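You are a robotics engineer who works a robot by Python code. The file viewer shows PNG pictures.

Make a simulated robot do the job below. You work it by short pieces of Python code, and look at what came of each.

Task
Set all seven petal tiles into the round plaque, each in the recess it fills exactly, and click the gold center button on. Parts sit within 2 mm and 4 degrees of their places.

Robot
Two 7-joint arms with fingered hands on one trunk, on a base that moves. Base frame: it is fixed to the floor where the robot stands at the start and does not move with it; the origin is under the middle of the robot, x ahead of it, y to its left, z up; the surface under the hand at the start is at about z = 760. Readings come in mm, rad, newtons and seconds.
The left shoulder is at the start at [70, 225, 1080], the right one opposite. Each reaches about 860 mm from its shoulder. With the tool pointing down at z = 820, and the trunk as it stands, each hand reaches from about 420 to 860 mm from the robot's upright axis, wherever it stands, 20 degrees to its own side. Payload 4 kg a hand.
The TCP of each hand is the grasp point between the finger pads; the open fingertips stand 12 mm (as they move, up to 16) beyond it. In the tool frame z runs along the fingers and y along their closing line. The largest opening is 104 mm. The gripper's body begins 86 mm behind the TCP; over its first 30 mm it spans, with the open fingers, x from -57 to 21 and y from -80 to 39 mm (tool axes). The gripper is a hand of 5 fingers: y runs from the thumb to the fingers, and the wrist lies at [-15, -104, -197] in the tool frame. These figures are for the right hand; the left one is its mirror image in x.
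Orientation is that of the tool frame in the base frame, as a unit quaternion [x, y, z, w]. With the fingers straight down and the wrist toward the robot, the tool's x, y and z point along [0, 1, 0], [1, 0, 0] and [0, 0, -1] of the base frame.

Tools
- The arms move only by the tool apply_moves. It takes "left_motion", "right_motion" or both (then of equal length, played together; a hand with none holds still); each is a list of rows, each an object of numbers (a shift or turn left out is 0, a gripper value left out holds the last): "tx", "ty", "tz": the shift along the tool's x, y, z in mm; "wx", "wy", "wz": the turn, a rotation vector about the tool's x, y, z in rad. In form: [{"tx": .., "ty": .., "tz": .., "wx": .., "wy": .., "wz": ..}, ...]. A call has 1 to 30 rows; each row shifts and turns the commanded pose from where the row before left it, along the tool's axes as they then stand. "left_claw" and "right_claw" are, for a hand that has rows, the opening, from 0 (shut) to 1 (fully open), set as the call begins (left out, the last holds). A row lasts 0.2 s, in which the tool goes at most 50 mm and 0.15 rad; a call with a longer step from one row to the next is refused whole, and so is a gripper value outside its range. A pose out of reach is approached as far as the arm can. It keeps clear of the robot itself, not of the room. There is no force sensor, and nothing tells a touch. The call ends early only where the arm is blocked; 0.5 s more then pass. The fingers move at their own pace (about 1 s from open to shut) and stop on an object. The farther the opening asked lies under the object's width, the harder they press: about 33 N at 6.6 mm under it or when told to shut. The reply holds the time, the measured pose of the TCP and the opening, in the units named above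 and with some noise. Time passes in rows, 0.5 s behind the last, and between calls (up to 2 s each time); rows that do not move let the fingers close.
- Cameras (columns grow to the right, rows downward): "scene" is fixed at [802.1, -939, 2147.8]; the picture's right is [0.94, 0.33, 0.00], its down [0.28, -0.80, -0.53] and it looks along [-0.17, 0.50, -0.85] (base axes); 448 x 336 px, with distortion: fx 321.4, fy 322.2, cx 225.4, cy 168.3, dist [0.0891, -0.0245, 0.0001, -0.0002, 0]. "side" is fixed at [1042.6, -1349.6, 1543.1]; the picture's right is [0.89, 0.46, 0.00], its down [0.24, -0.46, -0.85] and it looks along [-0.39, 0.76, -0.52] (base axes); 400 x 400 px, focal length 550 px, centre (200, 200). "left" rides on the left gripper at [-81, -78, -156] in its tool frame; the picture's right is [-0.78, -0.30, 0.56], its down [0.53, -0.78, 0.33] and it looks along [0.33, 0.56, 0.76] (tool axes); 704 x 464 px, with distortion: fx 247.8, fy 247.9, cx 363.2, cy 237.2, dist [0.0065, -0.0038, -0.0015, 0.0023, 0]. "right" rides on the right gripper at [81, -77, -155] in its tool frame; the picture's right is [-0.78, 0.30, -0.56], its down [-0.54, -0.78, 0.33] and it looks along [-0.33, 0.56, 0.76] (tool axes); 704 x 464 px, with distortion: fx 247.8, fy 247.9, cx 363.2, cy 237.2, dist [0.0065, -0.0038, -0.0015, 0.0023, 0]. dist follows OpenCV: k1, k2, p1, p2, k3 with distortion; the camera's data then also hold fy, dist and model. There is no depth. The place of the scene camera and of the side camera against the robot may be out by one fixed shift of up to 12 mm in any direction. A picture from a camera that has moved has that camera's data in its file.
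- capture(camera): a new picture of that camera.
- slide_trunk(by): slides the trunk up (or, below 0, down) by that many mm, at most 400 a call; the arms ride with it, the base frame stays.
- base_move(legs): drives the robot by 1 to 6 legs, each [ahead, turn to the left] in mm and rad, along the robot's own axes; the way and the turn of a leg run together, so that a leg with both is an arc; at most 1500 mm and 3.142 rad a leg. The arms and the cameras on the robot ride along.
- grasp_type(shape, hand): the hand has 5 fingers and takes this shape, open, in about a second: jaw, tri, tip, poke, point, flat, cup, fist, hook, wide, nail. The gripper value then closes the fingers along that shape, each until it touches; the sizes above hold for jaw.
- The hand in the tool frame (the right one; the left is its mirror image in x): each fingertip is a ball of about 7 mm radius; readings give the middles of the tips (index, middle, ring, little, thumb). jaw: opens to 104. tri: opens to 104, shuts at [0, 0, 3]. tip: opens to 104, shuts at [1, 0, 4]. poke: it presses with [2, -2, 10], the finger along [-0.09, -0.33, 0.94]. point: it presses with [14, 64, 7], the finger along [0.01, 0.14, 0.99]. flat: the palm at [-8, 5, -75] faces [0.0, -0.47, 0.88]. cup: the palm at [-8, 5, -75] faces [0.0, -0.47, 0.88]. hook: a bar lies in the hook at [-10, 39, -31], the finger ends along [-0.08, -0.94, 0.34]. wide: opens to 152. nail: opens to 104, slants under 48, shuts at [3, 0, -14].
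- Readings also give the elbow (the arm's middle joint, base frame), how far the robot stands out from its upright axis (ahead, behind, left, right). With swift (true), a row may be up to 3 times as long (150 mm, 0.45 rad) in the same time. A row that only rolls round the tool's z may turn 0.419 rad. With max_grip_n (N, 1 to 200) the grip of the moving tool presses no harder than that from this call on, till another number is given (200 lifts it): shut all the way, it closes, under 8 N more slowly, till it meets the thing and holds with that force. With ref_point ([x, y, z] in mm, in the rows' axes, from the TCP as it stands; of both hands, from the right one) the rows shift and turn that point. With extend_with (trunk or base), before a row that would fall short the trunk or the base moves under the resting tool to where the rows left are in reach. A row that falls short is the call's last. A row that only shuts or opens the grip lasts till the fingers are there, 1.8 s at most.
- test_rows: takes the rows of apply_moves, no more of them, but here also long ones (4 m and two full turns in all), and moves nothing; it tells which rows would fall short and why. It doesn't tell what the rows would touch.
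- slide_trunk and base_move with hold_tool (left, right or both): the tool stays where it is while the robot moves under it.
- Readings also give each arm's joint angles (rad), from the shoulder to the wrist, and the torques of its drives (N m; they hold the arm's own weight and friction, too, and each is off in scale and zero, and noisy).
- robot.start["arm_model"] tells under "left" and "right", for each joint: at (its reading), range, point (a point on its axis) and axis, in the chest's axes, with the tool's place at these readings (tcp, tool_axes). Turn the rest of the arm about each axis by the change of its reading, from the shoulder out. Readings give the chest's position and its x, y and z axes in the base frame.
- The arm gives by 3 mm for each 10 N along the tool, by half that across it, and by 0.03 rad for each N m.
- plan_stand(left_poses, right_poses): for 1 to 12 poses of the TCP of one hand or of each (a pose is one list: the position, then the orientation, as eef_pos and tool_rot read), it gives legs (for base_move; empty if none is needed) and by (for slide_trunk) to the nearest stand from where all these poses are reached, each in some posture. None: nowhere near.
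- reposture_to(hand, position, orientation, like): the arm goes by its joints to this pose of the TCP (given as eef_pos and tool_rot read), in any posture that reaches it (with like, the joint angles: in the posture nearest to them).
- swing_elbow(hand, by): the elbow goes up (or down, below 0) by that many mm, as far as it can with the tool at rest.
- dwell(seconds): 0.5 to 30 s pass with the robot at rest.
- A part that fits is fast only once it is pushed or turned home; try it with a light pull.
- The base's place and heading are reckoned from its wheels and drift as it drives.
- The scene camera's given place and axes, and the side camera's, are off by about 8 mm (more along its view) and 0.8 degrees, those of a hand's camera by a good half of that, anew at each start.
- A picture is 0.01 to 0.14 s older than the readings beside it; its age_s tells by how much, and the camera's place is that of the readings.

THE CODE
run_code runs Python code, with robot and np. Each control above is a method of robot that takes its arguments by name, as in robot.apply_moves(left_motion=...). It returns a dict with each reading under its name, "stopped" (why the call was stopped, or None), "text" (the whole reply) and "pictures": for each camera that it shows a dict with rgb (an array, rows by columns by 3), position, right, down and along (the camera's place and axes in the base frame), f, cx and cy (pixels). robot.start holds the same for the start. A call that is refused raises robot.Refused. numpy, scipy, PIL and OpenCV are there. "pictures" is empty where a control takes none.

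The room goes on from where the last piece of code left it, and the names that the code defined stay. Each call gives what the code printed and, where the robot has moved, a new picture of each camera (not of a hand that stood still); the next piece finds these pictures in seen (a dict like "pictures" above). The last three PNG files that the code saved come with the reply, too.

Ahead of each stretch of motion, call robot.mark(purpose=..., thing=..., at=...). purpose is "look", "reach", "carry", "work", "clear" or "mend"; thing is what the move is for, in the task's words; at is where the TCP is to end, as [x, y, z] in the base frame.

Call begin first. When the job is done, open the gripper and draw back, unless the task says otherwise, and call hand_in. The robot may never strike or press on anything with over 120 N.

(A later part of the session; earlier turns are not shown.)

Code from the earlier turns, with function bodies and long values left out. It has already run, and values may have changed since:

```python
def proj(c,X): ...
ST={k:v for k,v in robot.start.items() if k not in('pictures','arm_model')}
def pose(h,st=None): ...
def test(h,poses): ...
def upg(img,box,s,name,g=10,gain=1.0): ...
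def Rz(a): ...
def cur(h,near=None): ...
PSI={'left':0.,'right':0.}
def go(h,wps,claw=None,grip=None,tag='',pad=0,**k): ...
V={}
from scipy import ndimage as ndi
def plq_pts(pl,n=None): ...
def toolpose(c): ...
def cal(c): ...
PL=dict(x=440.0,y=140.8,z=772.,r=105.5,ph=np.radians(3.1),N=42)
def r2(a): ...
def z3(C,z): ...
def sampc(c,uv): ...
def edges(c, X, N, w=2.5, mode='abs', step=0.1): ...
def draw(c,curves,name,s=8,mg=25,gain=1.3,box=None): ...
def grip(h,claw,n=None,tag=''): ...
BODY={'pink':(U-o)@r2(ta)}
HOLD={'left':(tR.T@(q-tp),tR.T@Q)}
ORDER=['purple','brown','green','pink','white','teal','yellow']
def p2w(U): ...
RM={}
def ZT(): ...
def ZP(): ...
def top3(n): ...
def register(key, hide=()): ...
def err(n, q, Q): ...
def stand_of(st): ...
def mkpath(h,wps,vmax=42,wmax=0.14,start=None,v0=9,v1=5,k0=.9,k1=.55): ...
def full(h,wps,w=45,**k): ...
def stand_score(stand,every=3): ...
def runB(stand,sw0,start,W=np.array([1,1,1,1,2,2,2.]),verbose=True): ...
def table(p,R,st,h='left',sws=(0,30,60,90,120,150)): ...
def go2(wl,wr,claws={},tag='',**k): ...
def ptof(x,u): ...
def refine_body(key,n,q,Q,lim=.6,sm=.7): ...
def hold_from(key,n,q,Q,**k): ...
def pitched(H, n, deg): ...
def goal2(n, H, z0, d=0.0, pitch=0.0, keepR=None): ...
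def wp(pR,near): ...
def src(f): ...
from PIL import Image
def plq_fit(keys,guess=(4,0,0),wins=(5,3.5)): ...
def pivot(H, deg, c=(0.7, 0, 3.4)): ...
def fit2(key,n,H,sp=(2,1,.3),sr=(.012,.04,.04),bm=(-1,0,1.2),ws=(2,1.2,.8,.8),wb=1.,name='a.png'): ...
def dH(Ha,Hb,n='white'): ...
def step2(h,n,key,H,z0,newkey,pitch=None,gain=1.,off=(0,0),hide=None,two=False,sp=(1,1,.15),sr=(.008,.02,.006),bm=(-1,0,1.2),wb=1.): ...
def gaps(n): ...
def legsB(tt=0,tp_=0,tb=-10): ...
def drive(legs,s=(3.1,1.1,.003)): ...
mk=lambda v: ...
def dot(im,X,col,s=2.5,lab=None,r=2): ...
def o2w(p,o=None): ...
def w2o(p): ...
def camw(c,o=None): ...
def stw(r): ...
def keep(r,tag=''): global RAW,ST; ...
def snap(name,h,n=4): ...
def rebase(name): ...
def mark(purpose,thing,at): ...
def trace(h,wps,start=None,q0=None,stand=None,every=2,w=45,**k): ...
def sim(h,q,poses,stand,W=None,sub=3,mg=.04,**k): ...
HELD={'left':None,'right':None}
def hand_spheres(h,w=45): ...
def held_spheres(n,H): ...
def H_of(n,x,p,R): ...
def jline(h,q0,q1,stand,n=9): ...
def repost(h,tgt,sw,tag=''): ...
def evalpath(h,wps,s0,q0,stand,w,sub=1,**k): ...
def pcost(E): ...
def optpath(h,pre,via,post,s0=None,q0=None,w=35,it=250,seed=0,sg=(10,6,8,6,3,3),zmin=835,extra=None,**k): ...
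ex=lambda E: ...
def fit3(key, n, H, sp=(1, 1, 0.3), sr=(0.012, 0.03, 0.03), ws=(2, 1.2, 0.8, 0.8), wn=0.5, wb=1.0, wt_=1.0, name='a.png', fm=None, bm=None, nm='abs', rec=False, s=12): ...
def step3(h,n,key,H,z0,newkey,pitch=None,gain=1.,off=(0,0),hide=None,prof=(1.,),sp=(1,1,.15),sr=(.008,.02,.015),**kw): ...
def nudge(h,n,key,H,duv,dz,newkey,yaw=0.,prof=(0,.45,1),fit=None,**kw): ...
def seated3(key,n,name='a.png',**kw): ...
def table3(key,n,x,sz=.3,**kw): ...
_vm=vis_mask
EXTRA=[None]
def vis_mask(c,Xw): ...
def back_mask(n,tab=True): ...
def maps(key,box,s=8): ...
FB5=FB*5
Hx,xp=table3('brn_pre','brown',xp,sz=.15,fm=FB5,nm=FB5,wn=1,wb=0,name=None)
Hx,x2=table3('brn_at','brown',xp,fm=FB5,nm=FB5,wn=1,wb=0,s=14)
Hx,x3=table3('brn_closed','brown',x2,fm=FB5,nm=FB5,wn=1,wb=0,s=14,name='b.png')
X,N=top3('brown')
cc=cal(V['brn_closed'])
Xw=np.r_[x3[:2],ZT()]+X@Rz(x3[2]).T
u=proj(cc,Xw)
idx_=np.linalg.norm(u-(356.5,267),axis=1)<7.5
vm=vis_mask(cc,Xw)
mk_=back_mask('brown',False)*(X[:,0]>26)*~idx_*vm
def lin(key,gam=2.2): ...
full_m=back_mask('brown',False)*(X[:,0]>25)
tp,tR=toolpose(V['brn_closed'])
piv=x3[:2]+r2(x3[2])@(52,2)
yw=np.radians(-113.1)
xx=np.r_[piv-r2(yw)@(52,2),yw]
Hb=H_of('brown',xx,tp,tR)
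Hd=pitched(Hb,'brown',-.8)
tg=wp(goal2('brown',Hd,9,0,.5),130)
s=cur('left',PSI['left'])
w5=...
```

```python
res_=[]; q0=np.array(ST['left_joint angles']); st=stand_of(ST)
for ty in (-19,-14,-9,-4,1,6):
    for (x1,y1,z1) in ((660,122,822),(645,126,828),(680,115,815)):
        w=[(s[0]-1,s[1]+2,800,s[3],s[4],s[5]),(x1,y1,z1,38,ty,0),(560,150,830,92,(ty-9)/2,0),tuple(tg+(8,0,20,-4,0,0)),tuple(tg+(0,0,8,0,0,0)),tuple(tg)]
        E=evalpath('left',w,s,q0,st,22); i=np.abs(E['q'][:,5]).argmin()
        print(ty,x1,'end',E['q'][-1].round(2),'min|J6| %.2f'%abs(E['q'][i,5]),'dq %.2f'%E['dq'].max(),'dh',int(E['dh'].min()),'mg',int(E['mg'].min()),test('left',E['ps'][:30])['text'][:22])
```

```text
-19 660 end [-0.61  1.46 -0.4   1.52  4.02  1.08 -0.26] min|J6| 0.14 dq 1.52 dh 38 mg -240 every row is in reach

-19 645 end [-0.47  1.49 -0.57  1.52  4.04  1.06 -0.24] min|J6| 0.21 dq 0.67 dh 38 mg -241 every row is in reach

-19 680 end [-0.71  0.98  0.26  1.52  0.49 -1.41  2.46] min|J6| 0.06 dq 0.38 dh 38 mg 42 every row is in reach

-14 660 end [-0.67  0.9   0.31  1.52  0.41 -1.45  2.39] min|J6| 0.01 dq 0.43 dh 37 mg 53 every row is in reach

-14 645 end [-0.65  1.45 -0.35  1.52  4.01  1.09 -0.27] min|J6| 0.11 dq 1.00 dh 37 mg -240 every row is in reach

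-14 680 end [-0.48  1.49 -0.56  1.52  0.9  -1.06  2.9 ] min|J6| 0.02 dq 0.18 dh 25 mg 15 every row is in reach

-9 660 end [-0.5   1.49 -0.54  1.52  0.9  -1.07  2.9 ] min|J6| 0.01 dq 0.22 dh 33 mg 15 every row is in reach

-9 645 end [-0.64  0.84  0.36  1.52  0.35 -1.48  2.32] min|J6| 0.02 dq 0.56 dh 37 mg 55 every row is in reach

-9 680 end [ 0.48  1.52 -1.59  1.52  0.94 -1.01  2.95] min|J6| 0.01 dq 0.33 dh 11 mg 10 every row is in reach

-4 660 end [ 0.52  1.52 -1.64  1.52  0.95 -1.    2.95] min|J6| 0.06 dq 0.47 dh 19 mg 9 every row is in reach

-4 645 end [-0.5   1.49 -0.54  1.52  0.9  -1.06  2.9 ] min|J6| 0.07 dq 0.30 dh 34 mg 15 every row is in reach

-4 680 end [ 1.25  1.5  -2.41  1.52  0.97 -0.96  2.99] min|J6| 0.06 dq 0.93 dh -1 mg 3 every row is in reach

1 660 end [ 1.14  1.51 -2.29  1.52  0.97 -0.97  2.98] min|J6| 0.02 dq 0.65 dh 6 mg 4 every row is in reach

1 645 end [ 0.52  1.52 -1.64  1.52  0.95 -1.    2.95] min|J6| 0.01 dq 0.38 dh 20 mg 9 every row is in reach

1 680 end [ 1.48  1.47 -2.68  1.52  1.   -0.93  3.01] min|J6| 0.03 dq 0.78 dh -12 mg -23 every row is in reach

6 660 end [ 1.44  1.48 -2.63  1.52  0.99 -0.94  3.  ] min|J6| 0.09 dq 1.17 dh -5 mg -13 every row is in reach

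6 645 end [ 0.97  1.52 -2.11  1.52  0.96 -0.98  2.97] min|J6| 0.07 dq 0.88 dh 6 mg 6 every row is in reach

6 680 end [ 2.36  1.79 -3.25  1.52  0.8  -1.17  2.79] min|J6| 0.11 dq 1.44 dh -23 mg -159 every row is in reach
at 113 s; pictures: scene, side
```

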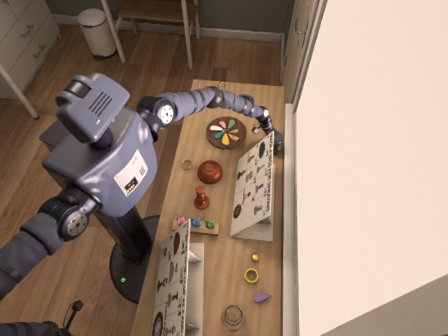

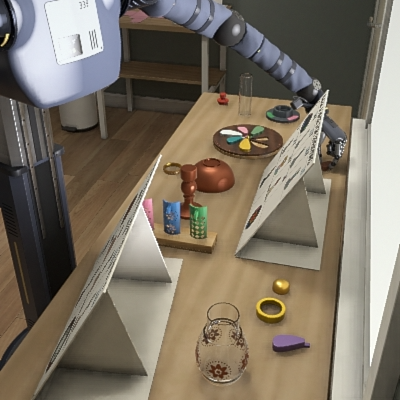

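```python
w5=[(s[0]-1,s[1]+2,800,s[3],s[4],s[5]),(670,120,819,38,-17,0),(562,148,828,92,-13,0),tuple(tg+(8,0,20,-4,0,0)),tuple(tg+(0,0,8,0,0,0)),tuple(tg)]
trace('left',w5,w=22); ps,out=mkpath('left',w5); t=test('left',ps)['text'].split('\n')[0]; print(t)
if t.startswith('every'):
    mark('carry','brown petal tile',tg)
    go('left',w5,tag='brn_hov'); snap('brn_hov','left',24)
    HID=['pink','yellow','green','white','teal','brown']
    register('brn_hov',HID); maps('brn_hov',(325,250,400,315),10)
    c=cal(V['brn_hov']); draw(c,[(plq_pts(PL),(0,255,0))]+[(z3(p2w(RM[n][0]),ZP()),(0,255,255)) for n in ORDER],'b.png',s=4,mg=10);
```

```text
0 [716.  87. 790. -11. -10.  -0.] (38, 'card1') arm 109 card1 chest 198 sw 114 [ 0.3   1.17 -0.9   0.71 -0.48  0.69  1.82]
2 [704. 100. 812.   1. -12.  -0.] (49, 'card1') arm 124 card1 chest 208 sw 124 [ 0.16  1.3  -0.9   0.91 -0.31  0.51  1.95]
4 [691. 109. 816.  17. -15.  -0.] (48, 'card1') arm 127 card1 chest 213 sw 130 [ 0.02  1.38 -0.87  1.07 -0.03  0.29  1.98]
6 [676. 117. 818.  32. -17.  -0.] (46, 'card1') arm 128 card1 chest 215 sw 132 [-0.34  1.42 -0.56  1.22  0.53  0.06  1.65]
8 [655. 126. 821.  48. -17.   0.] (47, 'card1') arm 127 card1 chest 208 sw 118 [-0.79  1.25  0.09  1.38  0.5  -0.26  1.65]
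10 [623. 135. 825.  64. -16.   0.] (53, 'card1') arm 131 card1 chest 199 sw 108 [-0.87  1.12  0.28  1.51  0.37 -0.55  1.82]
12 [588. 143. 827.  79. -14.   0.] (63, 'card1') arm 134 card1 chest 193 sw 102 [-0.9   1.04  0.36  1.6   0.31 -0.81  1.98]
14 [556. 149. 828.  95. -13.  -0.] (76, 'card1') arm 132 card1 chest 189 sw 98 [-0.88  1.    0.37  1.65  0.33 -1.05  2.13]
16 [527. 155. 827. 111. -10.  -0.] (93, 'card1') arm 123 card1 chest 187 sw 96 [-0.82  0.98  0.36  1.63  0.39 -1.27  2.25]
18 [501. 158. 823. 125.  -9.  -1.] (115, 'card1') arm 117 card1 chest 185 sw 92 [-0.76  0.97  0.35  1.59  0.45 -1.42  2.37]
20 [490. 158. 809. 130.  -9.  -1.] (110, 'card1') arm 112 card1 chest 183 sw 92 [-0.71  0.95  0.31  1.54  0.46 -1.45  2.42]
21 [490. 158. 802. 130.  -9.  -1.] (107, 'card1') arm 109 card1 chest 182 sw 92 [-0.69  0.94  0.28  1.52  0.45 -1.43  2.42]
every row is in reach
t 118.1 left [491.43 158.97 803.5  129.58  -8.18  -0.71] grip 22.6 idx [-1.1 15.8  3.8] thumb [ -0.2 -17.7   2.1] swivel 88 [108.] ['card1'] q [-0.672, 0.913, 0.307, 1.517, 0.422, -1.449, 2.381] tau [-0.61, 10.64, 6.38, 2.11, -0.87, -0.3, 0.03] chest [220.9, -489.5, 1306.6]
brn_hov 29 studs rms 0.14 [-0.489 -1.707  0.68   0.     0.     0.001]
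  view shift [-0.48 -1.78  0.72] [0.01 0.01 0.06]
at 118 s; pictures: scene, left, side, a.png, b.png
```

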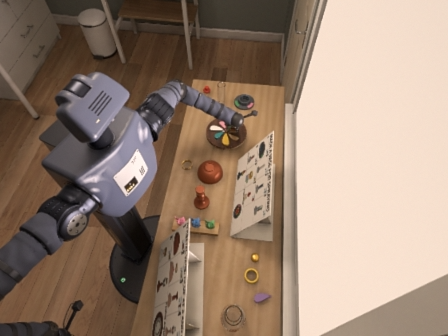

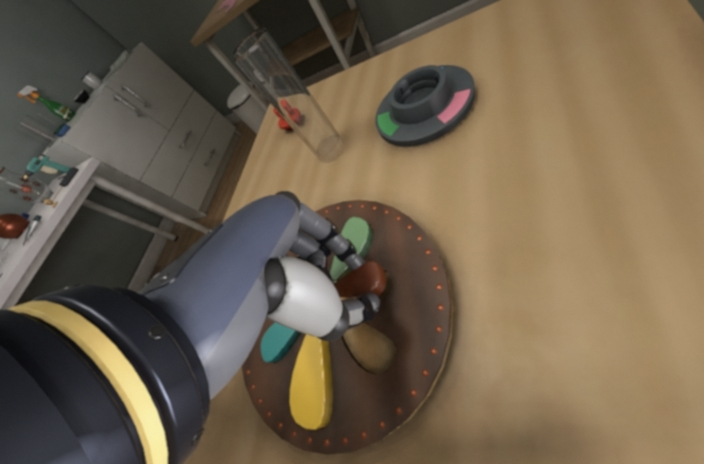

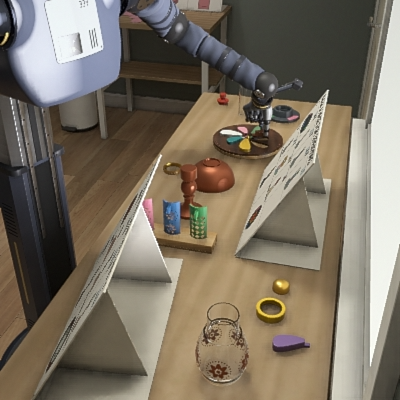

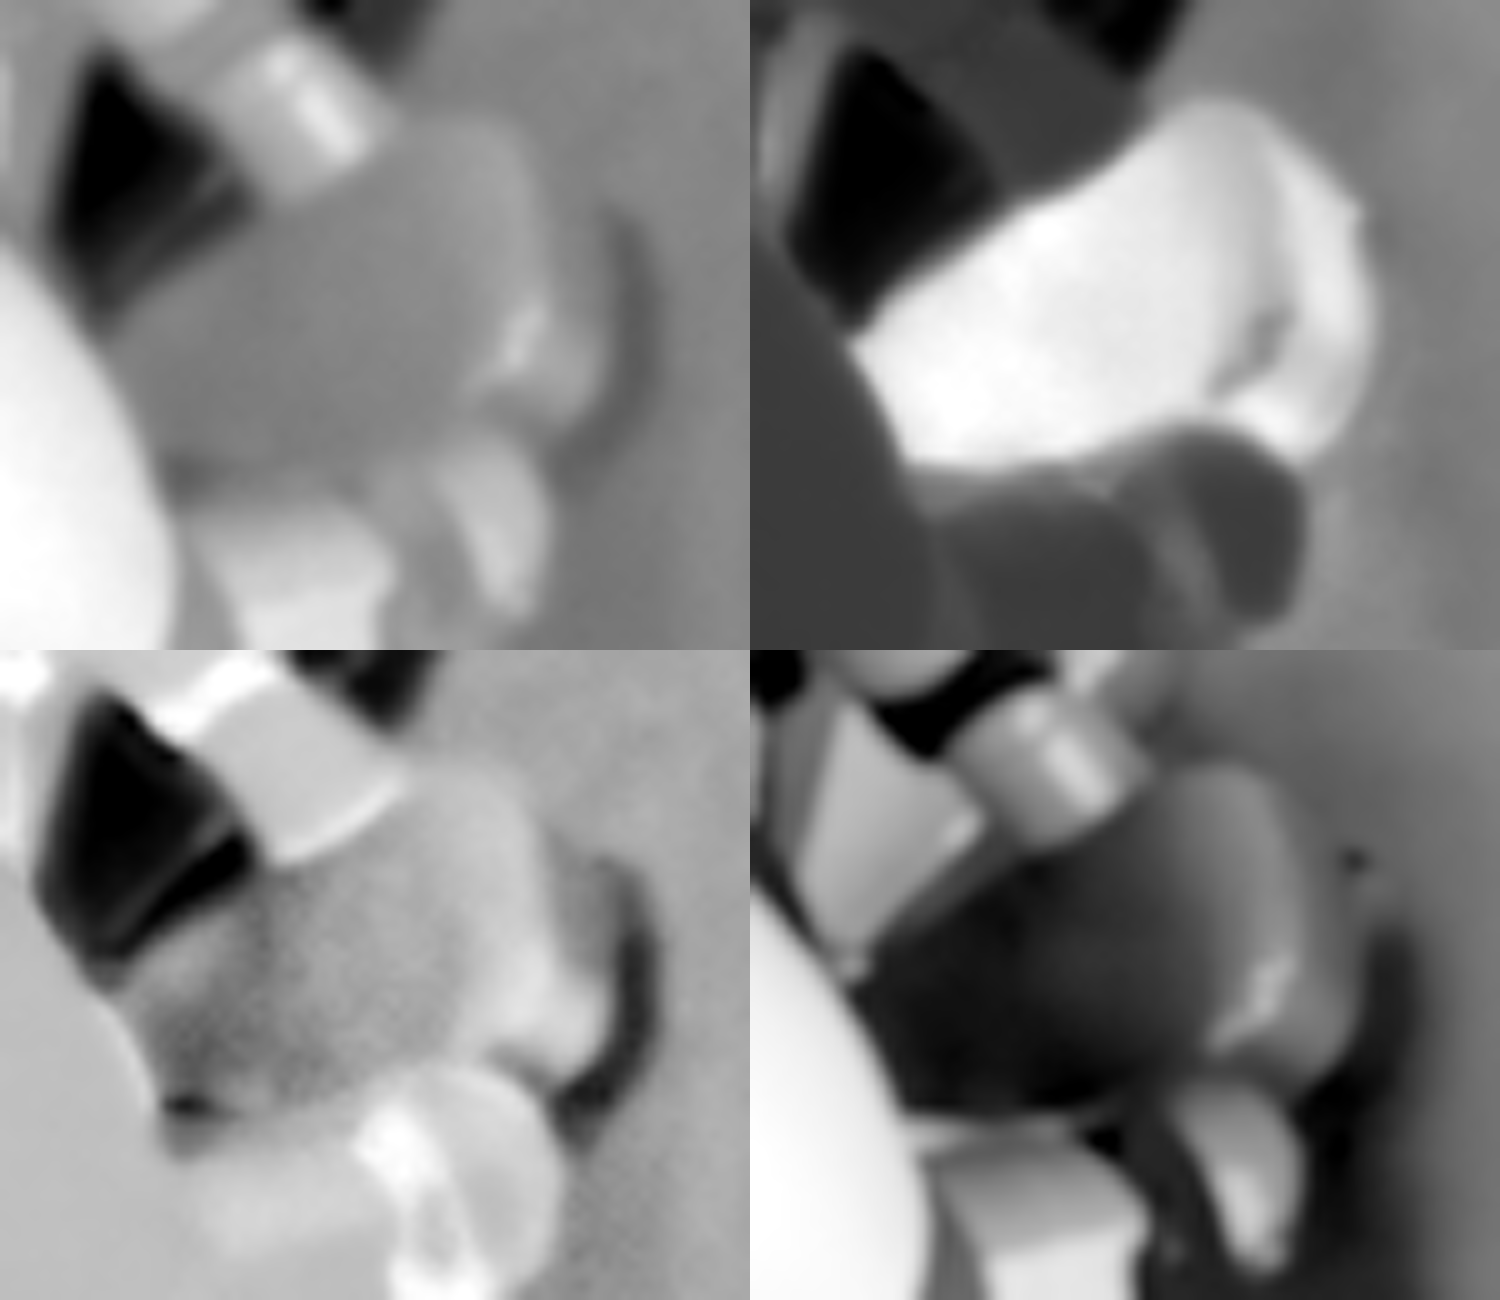

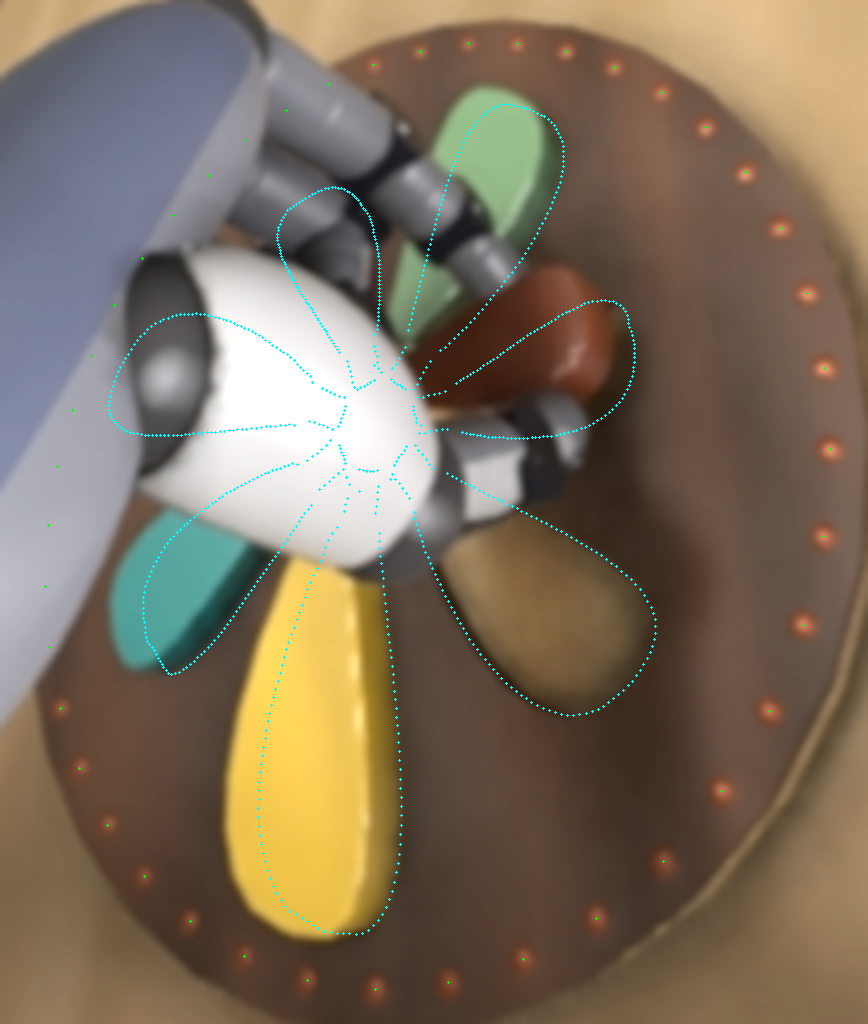

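```python
PL.update(x=PL['x']+.5,y=PL['y']+1.3); register('brn_hov',HID)
RG=np.array([1,-1.3,0.])*3
X,N=top3('brown'); tabm=np.arange(len(X))>=len(BODY['brown'])
_vm0=_vm
def logv(key):
    c=dict(V[key]); c['rgbf']=np.log(c['rgbf']+4)*60; c.pop('coef',None); V[key+'_l']=c; return key+'_l'
near=(X[:,1]<-3)&(X[:,0]>27.5)&(X[:,0]<37)&~tabm
def vis_mask(c,Xw):
    m=_vm(c,Xw)
    if EXTRA[0] is not None and len(EXTRA[0])==len(m): m=m*EXTRA[0]; m=np.maximum(m,ADD[0]) if ADD[0] is not None else m
    return m
ADD=[None]
far=back_mask('brown',False)*(X[:,0]>26)*(N[:,1]>.0)*~((N[:,0]>.75))
for nm_,key,md in (('srgb',lambda:'brn_hov',RG),('lin',lambda:lin('brn_hov'),RG),('log',lambda:logv('brn_hov'),np.array([1,-1,0.])*4)):
    for usen in (0,1):
        EXTRA[0]=far; ADD[0]=near*1. if usen else None
        H,q,Q=fit3(key(),'brown',Hd,sp=(1,1,.2),sr=(.012,.025,.03),fm=md,nm=md,wn=1,wb=1,name='a.png' if (nm_=='srgb' and usen) else None,s=14); print(nm_,usen,end=''); dH(Hb,H,'brown'); err('brown',q,Q)
```

```text
brn_hov 29 studs rms 0.14 [ 0.006 -0.415  0.683  0.     0.     0.001]
  view shift [ 0.01 -0.49  0.72] [0.01 0.01 0.06]
brn_hov d [ 0.67  0.9  -0.01] [-0.44  1.04 -0.7 ] ± [0.18 0.13 0.2 ] [0.66 1.3  0.62] [(41, 0.03, 0.33), (22, -0.12, 0.29)]
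srgb 0   vs ref: pinch [1.   0.5  0.02] rpy [ 0.09  0.32 -0.69]
  err tab [ 0.33  0.37 12.89] mid [ 0.33 -0.13 11.64] end [ 0.36 -0.42 10.92] roll/pitch/yaw [ 0.11  2.06 -0.83]
brn_hov d [0.68 0.75 0.07] [ 0.01  1.56 -0.35] ± [0.18 0.13 0.19] [0.63 1.27 0.6 ] [(41, 0.09, 0.33), (5, 0.51, 0.51), (22, -0.05, 0.18)]
srgb 1   vs ref: pinch [0.93 0.36 0.1 ] rpy [ 0.73  0.59 -0.33]
  err tab [ 0.23  0.12 13.12] mid [ 0.22 -0.16 11.73] end [ 0.23 -0.33 10.96] roll/pitch/yaw [ 0.75  2.32 -0.48]
brn_hov_l d [-0.14  0.82 -0.  ] [-0.56  1.96 -3.3 ] ± [0.16 0.09 0.2 ] [0.63 1.16 0.5 ] [(41, 0.14, 0.28), (22, -0.04, 0.08)]
lin 0   vs ref: pinch [0.24 0.79 0.01] rpy [ 0.47  1.19 -3.29]
  err tab [-0.6   2.44 13.47] mid [-0.59  0.36 11.69] end [-0.47 -0.84 10.68] roll/pitch/yaw [ 0.45  2.93 -3.43]
brn_hov_l d [-0.14  0.82 -0.  ] [-0.56  1.95 -3.3 ] ± [0.16 0.09 0.2 ] [0.63 1.16 0.5 ] [(41, 0.14, 0.28), (5, -1.0, 1.35), (22, -0.04, 0.08)]
lin 1   vs ref: pinch [0.24 0.79 0.01] rpy [ 0.47  1.19 -3.29]
  err tab [-0.6   2.44 13.47] mid [-0.59  0.36 11.69] end [-0.47 -0.84 10.68] roll/pitch/yaw [ 0.45  2.93 -3.43]
brn_hov_l d [ 1.42  1.36 -0.01] [-0.49  0.9   0.2 ] ± [0.18 0.12 0.2 ] [0.65 1.25 0.57] [(41, 0.05, 0.44), (22, -0.21, 0.57)]
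log 0   vs ref: pinch [1.87 0.56 0.05] rpy [-0.03  0.23  0.2 ]
  err tab [ 1.24 -0.18 12.83] mid [ 1.22 -0.14 11.63] end [ 1.21 -0.12 10.94] roll/pitch/yaw [0.   1.97 0.06]
brn_hov_l d [1.41 1.23 0.02] [-0.28  1.25  0.21] ± [0.18 0.12 0.19] [0.61 1.2  0.57] [(41, 0.08, 0.46), (5, 0.14, 0.14), (22, -0.1, 0.63)]
log 1   vs ref: pinch [1.81 0.46 0.07] rpy [0.32 0.44 0.21]
  err tab [ 1.14 -0.22 12.99] mid [ 1.12 -0.18 11.67] end [ 1.1  -0.15 10.93] roll/pitch/yaw [0.35 2.18 0.07]
at 118 s; pictures: a.png
```

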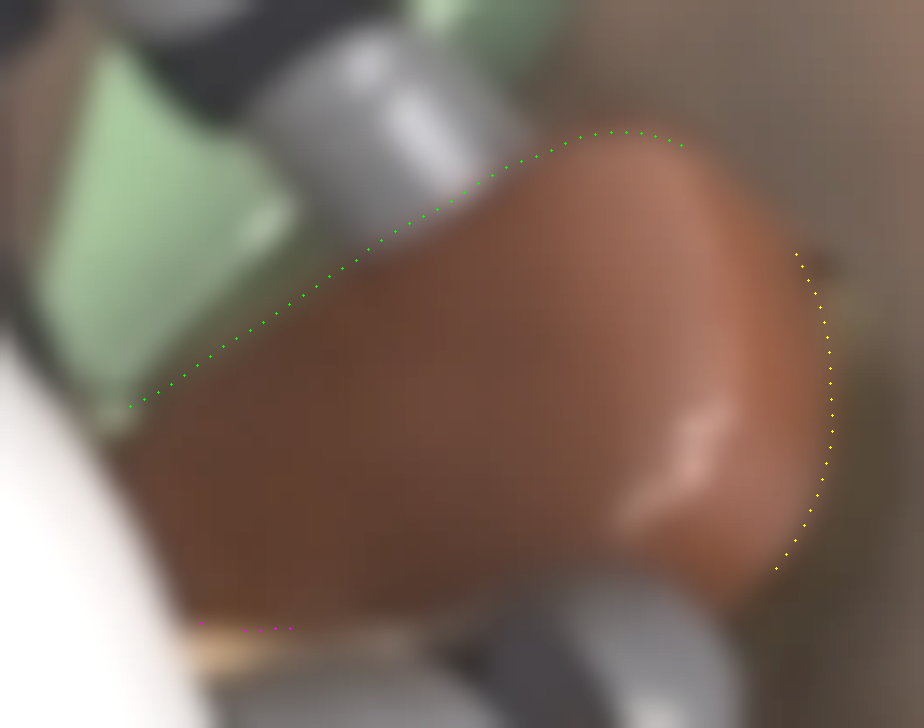

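```python
_edges=edges
def edges(c,X,N,w=2.5,mode='abs',step=0.1):
    if not(isinstance(mode,str) and mode=='mix'): return _edges(c,X,N,w,mode,step)
    t=np.arange(-w-2.2,w+2.201,step); U=proj(c,X[:,None]+N[:,None]*t[None,:,None]); I=(np.clip(sampc(c,U),1,None)/255)**2.2
    # pixel distance across the edge
    tg=proj(c,X+np.cross([0,0,1.],N)*.5)-proj(c,X); nn=np.c_[tg[:,1],-tg[:,0]]/np.linalg.norm(tg,axis=1,keepdims=True); mid=len(t)//2
    off=np.zeros(len(X)); gs=np.zeros(len(X))
    for i in range(len(X)):
        d=np.abs((U[i,-1]-U[i,0])@nn[i])/(t[-1]-t[0]); k=int(min(2.2/d,w+2.1)/step)
        fg=I[i,mid-k]; bg=I[i,mid+k]; bh=bg/np.linalg.norm(bg); wv=fg-(fg@bh)*bh; sep=np.linalg.norm(wv)/np.linalg.norm(fg)
        s_=I[i]@wv/(wv@wv+1e-12); g_=np.clip(-np.gradient(ndi.gaussian_filter1d(s_,2))/step,0,None); lim=np.abs(t)<=w; j=np.where(lim,g_,0).argmax(); th=.6*g_[j]; a=b=j
        while a>0 and g_[a-1]>th and j-a<18: a-=1
        while b<len(t)-1 and g_[b+1]>th and b-j<18: b+=1
        ww=g_[a:b+1]-th+1e-9; off[i]=(ww*t[a:b+1]).sum()/ww.sum(); gs[i]=np.clip(sep/.12,0,1)*15*(g_[j]>0)
    return off,gs,None,None
far=back_mask('brown',False)*(X[:,0]>26)*(N[:,1]>.0)*~((N[:,0]>.75)); ADD[0]=None
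EXTRA[0]=np.maximum(far,back_mask('brown')*tabm); Hp_,xq=table3('brn_pre','brown',xp,sz=.05,fm='mix',nm='mix',wn=0,wb=1,name=None)
EXTRA[0]=far
table3('brn_pre','brown',xp,sz=.05,fm='mix',nm='mix',wn=0,wb=1,name=None)
table3('brn_at','brown',xp+(.9,.4,0),sz=.05,fm='mix',nm='mix',wn=0,wb=1,name=None)
Hc,xc=table3('brn_closed','brown',xx,sz=.05,fm='mix',nm='mix',wn=0,wb=1,name='b.png',s=14); dH(Hb,Hc,'brown')
H,q,Q=fit3('brn_hov','brown',pitched(Hc,'brown',-.8),sp=(1,1,.2),sr=(.012,.02,.03),fm='mix',wn=0,wb=1,s=14); dH(Hc,H,'brown'); err('brown',q,Q);
```

```text
brn_pre d [-0.19 -0.36 -0.  ] [-0.01  0.03  1.17] ± [0.06 0.09 0.05] [0.11 0.11 0.23] [(42, 0.04, 0.09), (12, -0.24, 0.24), (53, -0.07, 0.26)]
  pose [733.2 131.1] -113.90 z 759.97 widest in tool [-5.2 11.9 57. ] phi -99.4
brn_pre d [-0.18 -0.24  0.  ] [0.02 0.02 1.18] ± [0.06 0.1  0.05] [0.11 0.11 0.32] [(42, 0.03, 0.09), (53, -0.01, 0.22)]
  pose [733.2 131.3] -113.89 z 760.00 widest in tool [-5.  11.9 56.9] phi -99.4
brn_at d [-0.43 -0.32 -0.  ] [-0.   -0.01  0.35] ± [0.05 0.09 0.05] [0.11 0.11 0.3 ] [(42, -0.05, 0.11), (54, -0.23, 0.48)]
  pose [734.5 131.3] -114.72 z 759.99 widest in tool [ 0.2 -1.6 16.8] phi -100.2
brn_closed d [-0.24 -0.6  -0.  ] [ 0.01 -0.   -1.24] ± [0.06 0.09 0.05] [0.11 0.11 0.36] [(41, -0.03, 0.22), (22, -0.1, 0.14)]
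  pose [735.5 131.4] -114.34 z 759.99 widest in tool [ 0.5 -0.1 16.4] phi -99.8
   vs ref: pinch [ 0.65  0.02 -0.  ] rpy [-0.    0.01 -1.24]
brn_hov d [-0.75  0.47 -0.01] [ 0.2  -0.08  0.95] ± [0.16 0.11 0.2 ] [0.64 1.05 0.52] [(42, 0.0, 0.28), (22, -0.1, 0.2)]
   vs ref: pinch [-0.48  0.75 -0.03] rpy [ 0.12 -0.95  0.96]
  err tab [-0.26  0.39 12.02] mid [-0.25  0.13 11.54] end [-0.23 -0.02 11.27] roll/pitch/yaw [ 0.14  0.79 -0.43]
at 118 s; pictures: b.png, a.png
```

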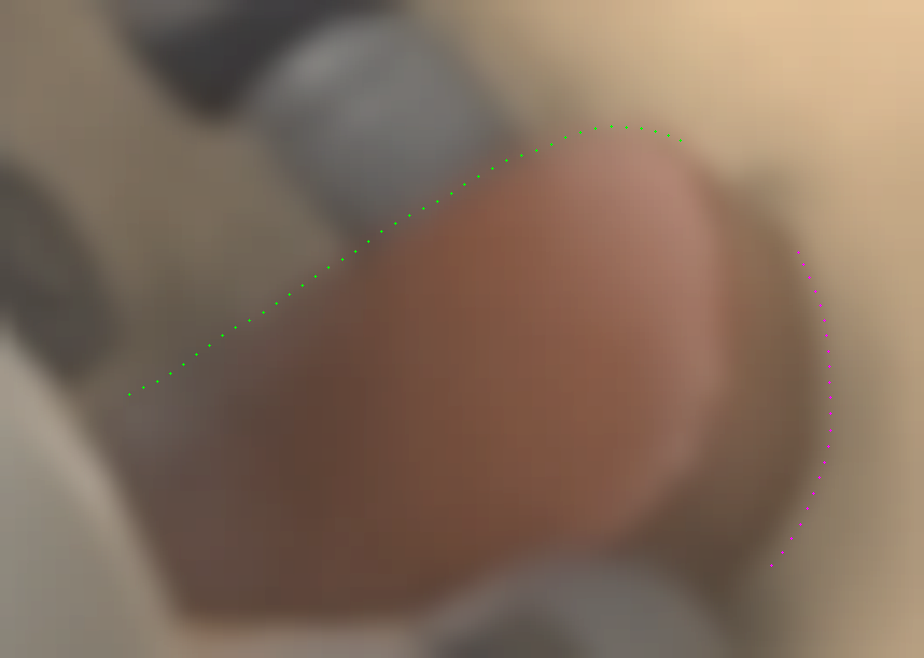

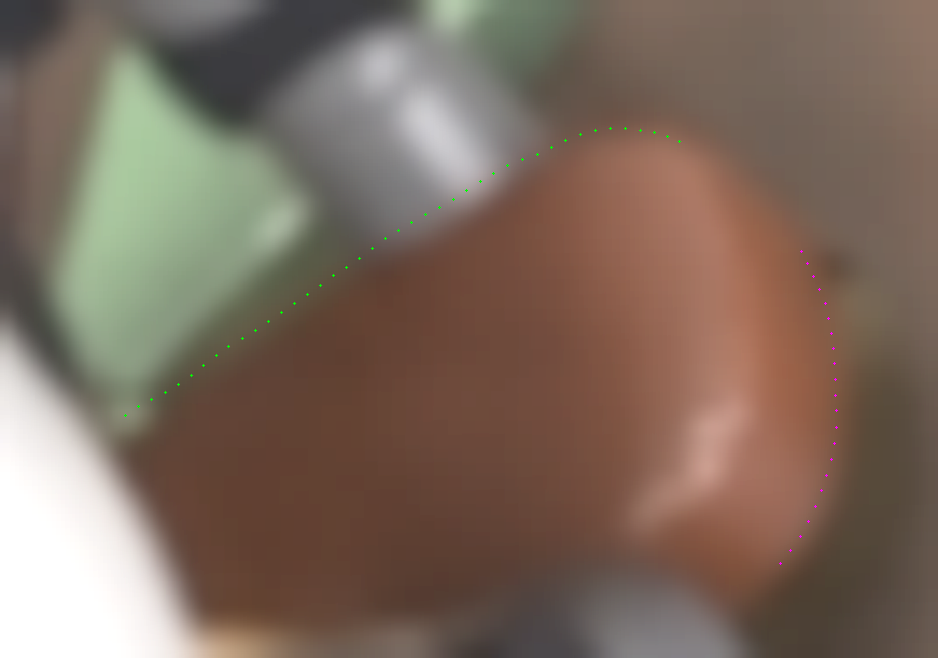

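```python
tp,tR=V['brn_hov']['tp']; u=proj(cal(V['brn_hov']),q+X@Q.T); idx_=np.linalg.norm(u-(356.5,266.5),axis=1)<6.5
EXTRA[0]=far*~idx_; KW=dict(fm='mix',wn=0,wb=1,s=14)
H,q,Q=fit3('brn_hov','brown',H,sp=(1,1,.2),sr=(.008,.015,.03),name=None,**KW); dH(Hc,H,'brown'); err('brown',q,Q)
H1=step3('left','brown','brn_hov',H,2.0,'brn_low',prof=(.6,1.),sr=(.006,.012,.012),**KW)
```

```text
brn_hov d [-0.04  0.05 -0.04] [ 0.05  0.09 -0.24] ± [0.15 0.11 0.2 ] [0.44 0.82 0.49] [(30, 0.02, 0.43), (23, -0.08, 0.17)]
   vs ref: pinch [-0.5   0.81 -0.06] rpy [ 0.22 -0.9   0.72]
  err tab [-0.29  0.63 12.02] mid [-0.27  0.22 11.51] end [-0.24 -0.01 11.23] roll/pitch/yaw [ 0.23  0.84 -0.67]
move [ 0.35 -0.03 -9.47] [0.67 0.   0.  ]
t 118.7 left [491.03 159.17 794.7  130.41  -8.22  -0.76] grip 22.6 idx [-1.1 15.8  3.8] thumb [ -0.2 -17.7   2.1] swivel 89 [103.] ['card1'] q [-0.641, 0.913, 0.265, 1.48, 0.422, -1.435, 2.4] tau [-0.84, 11.34, 6.6, 2.64, -0.69, -0.44, 0.0] chest [220.9, -489.4, 1306.7]
brn_low 29 studs rms 0.17 [ 0.764  0.222 -0.073  0.002 -0.001  0.002]
  view shift [ 0.92  0.37 -0.13] [ 0.07 -0.01  0.09]
brn_low d [ 0.35 -0.25 -0.05] [ 0.03 -0.04  0.49] ± [0.13 0.09 0.15] [0.34 0.65 0.36] [(30, -0.15, 0.23), (23, -0.33, 0.44)]
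   vs ref: pinch [ 0.19 -0.38 -0.05] rpy [-0.   -0.05  0.49]
  err tab [ 0.1  -0.81  2.14] mid [ 0.08 -0.42  1.65] end [ 0.04 -0.19  1.38] roll/pitch/yaw [0.24 0.81 0.64]
  miss [-0.1  -0.06 -0.34]
at 119 s; pictures: scene, left, side, a.png
```

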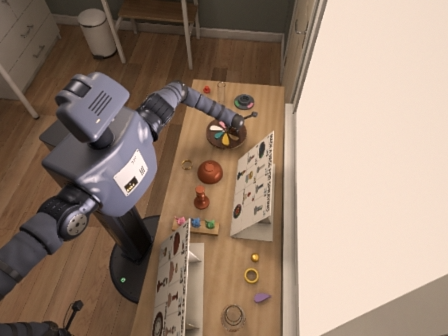

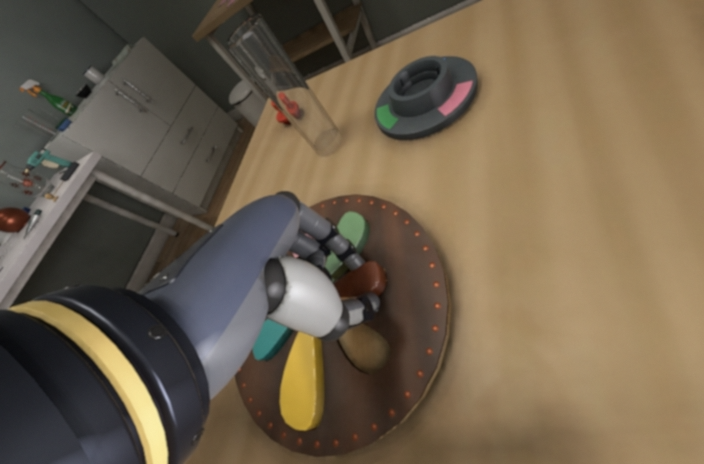

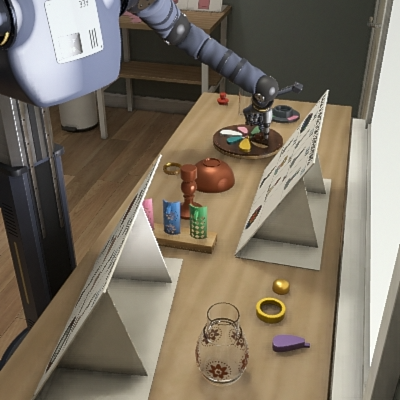

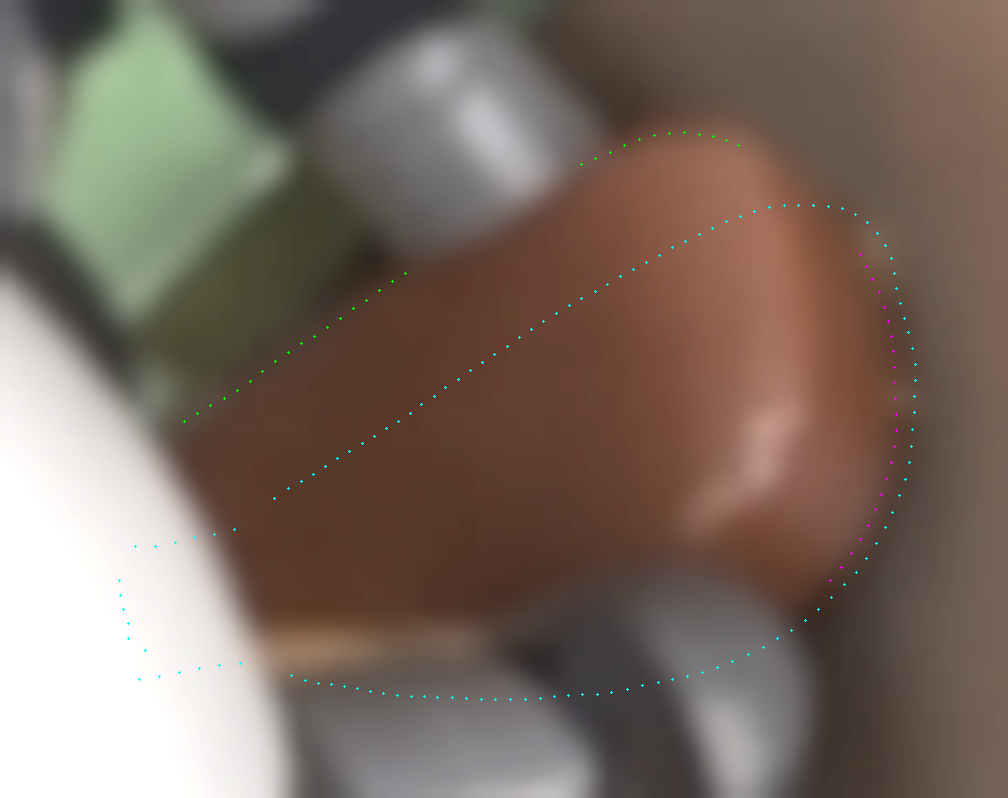

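```python
H2=nudge('left','brown','brn_low',H1,(0,.2),-3.3,'brn_in',yaw=-.3,prof=(.3,.65,1),**dict(KW,wb=.3))
ims=[upg(V[k]['rgb'],(325,245,400,330),10,None,g=0,gain=2.5) for k in ('brn_low','brn_in')]
Image.fromarray(np.hstack(ims)).save('b.png')
```

```text
t 119.6 left [489.03 158.87 791.   130.3   -8.26  -0.88] grip 22.6 idx [-1.1 15.8  3.8] thumb [ -0.2 -17.7   2.1] swivel 89 [103.] ['card1'] q [-0.634, 0.908, 0.258, 1.471, 0.417, -1.429, 2.4] tau [-1.45, 10.58, 5.78, 2.53, -0.61, -0.31, 0.05] chest [220.7, -489.6, 1306.7]
brn_in 28 studs rms 0.15 [ 0.584  0.173  0.902  0.001 -0.001  0.   ]
  view shift [0.7  0.24 0.82] [ 0.02 -0.01  0.02]
brn_in d [ 0.35  0.12 -0.09] [-0.1   0.43  0.81] ± [0.26 0.13 0.29] [0.66 1.44 0.62] [(30, -0.04, 0.25), (23, -0.96, 0.96)]
   vs ref: pinch [ 0.36 -0.06 -0.09] rpy [0.1  0.42 0.81]
  err tab [-0.47 -1.16 -0.79] mid [-0.54 -0.29 -1.5 ] end [-0.63  0.22 -1.89] roll/pitch/yaw [0.33 1.18 1.43]
  miss [-0.82 -0.41  0.23] tool z 791.99
at 120 s; pictures: scene, left, side, a.png, b.png
```

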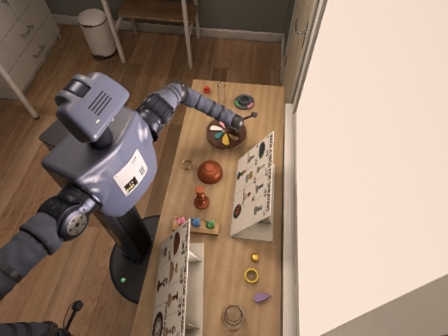

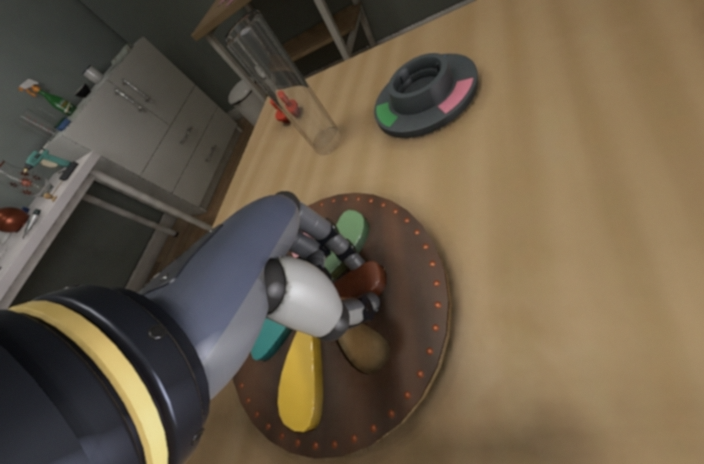

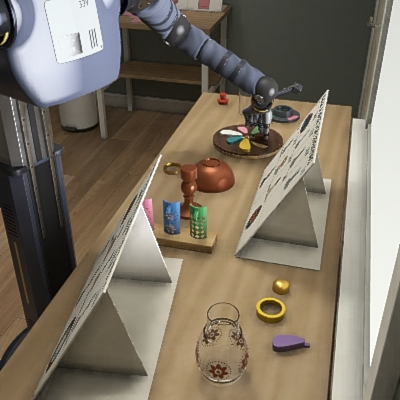

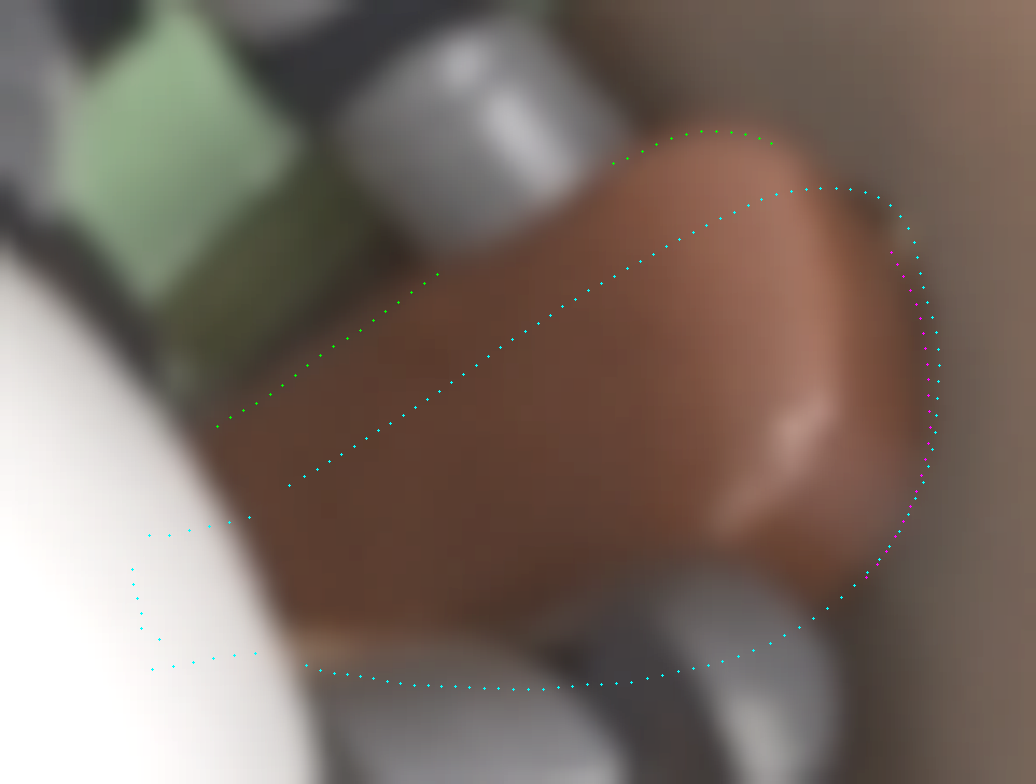

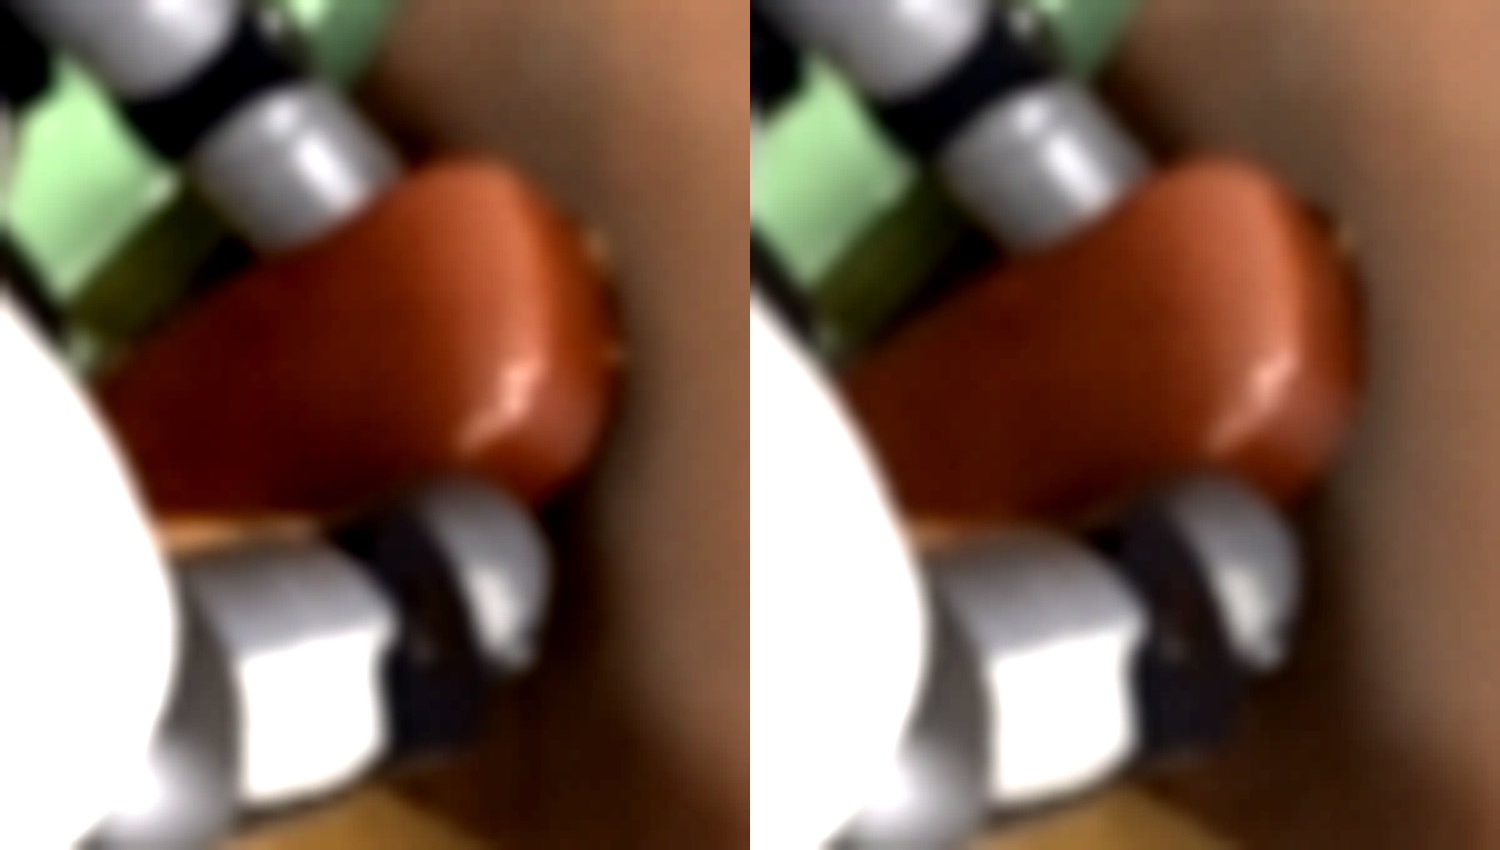

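```python
mark('clear','brown petal tile',pose('left')[0])
grip('left',0.29,tag='brn_rel'); snap('brn_rel','left',16); register('brn_rel',HID)
EXTRA[0]=back_mask('brown',False)*(X[:,0]>26)
seated3('brn_rel','brown',fm='mix',nm='abs',wn=.5,s=14)
ims=[upg(V[k]['rgb'],(325,245,400,330),10,None,g=0,gain=2.5) for k in ('brn_in','brn_rel')]
Image.fromarray(np.hstack(ims)).save('b.png')
```

```text
t 120.9 left [489.13 158.87 790.7  130.3   -8.12  -0.81] grip 31.5 idx [ 0.5 22.4  4. ] thumb [  0.  -21.9   2.1] swivel 89 [103.] ['card1'] q [-0.634, 0.908, 0.258, 1.471, 0.417, -1.428, 2.4] tau [-0.56, 12.01, 6.09, 2.15, -0.67, -0.39, 0.05] chest [220.8, -489.5, 1306.7]
brn_rel 28 studs rms 0.18 [ 0.588  0.055  0.849  0.002 -0.001  0.   ]
  view shift [0.72 0.32 0.8 ] [0.05 0.   0.02]
brn_rel d [-0.02 -0.27 -1.04] [-1.27  1.96 -0.56] ± [0.51 0.26 0.93] [1.26 0.93 0.7 ] [(42, 0.01, 0.17), (29, -0.14, 0.29)]
brown  err tab [-0.58  0.09 -3.9 ] mid [-0.59 -0.25 -5.33] end [-0.58 -0.45 -6.16] roll/pitch/yaw [-0.23  2.33 -0.56]
at 121 s; pictures: scene, left, side, a.png, b.png
```

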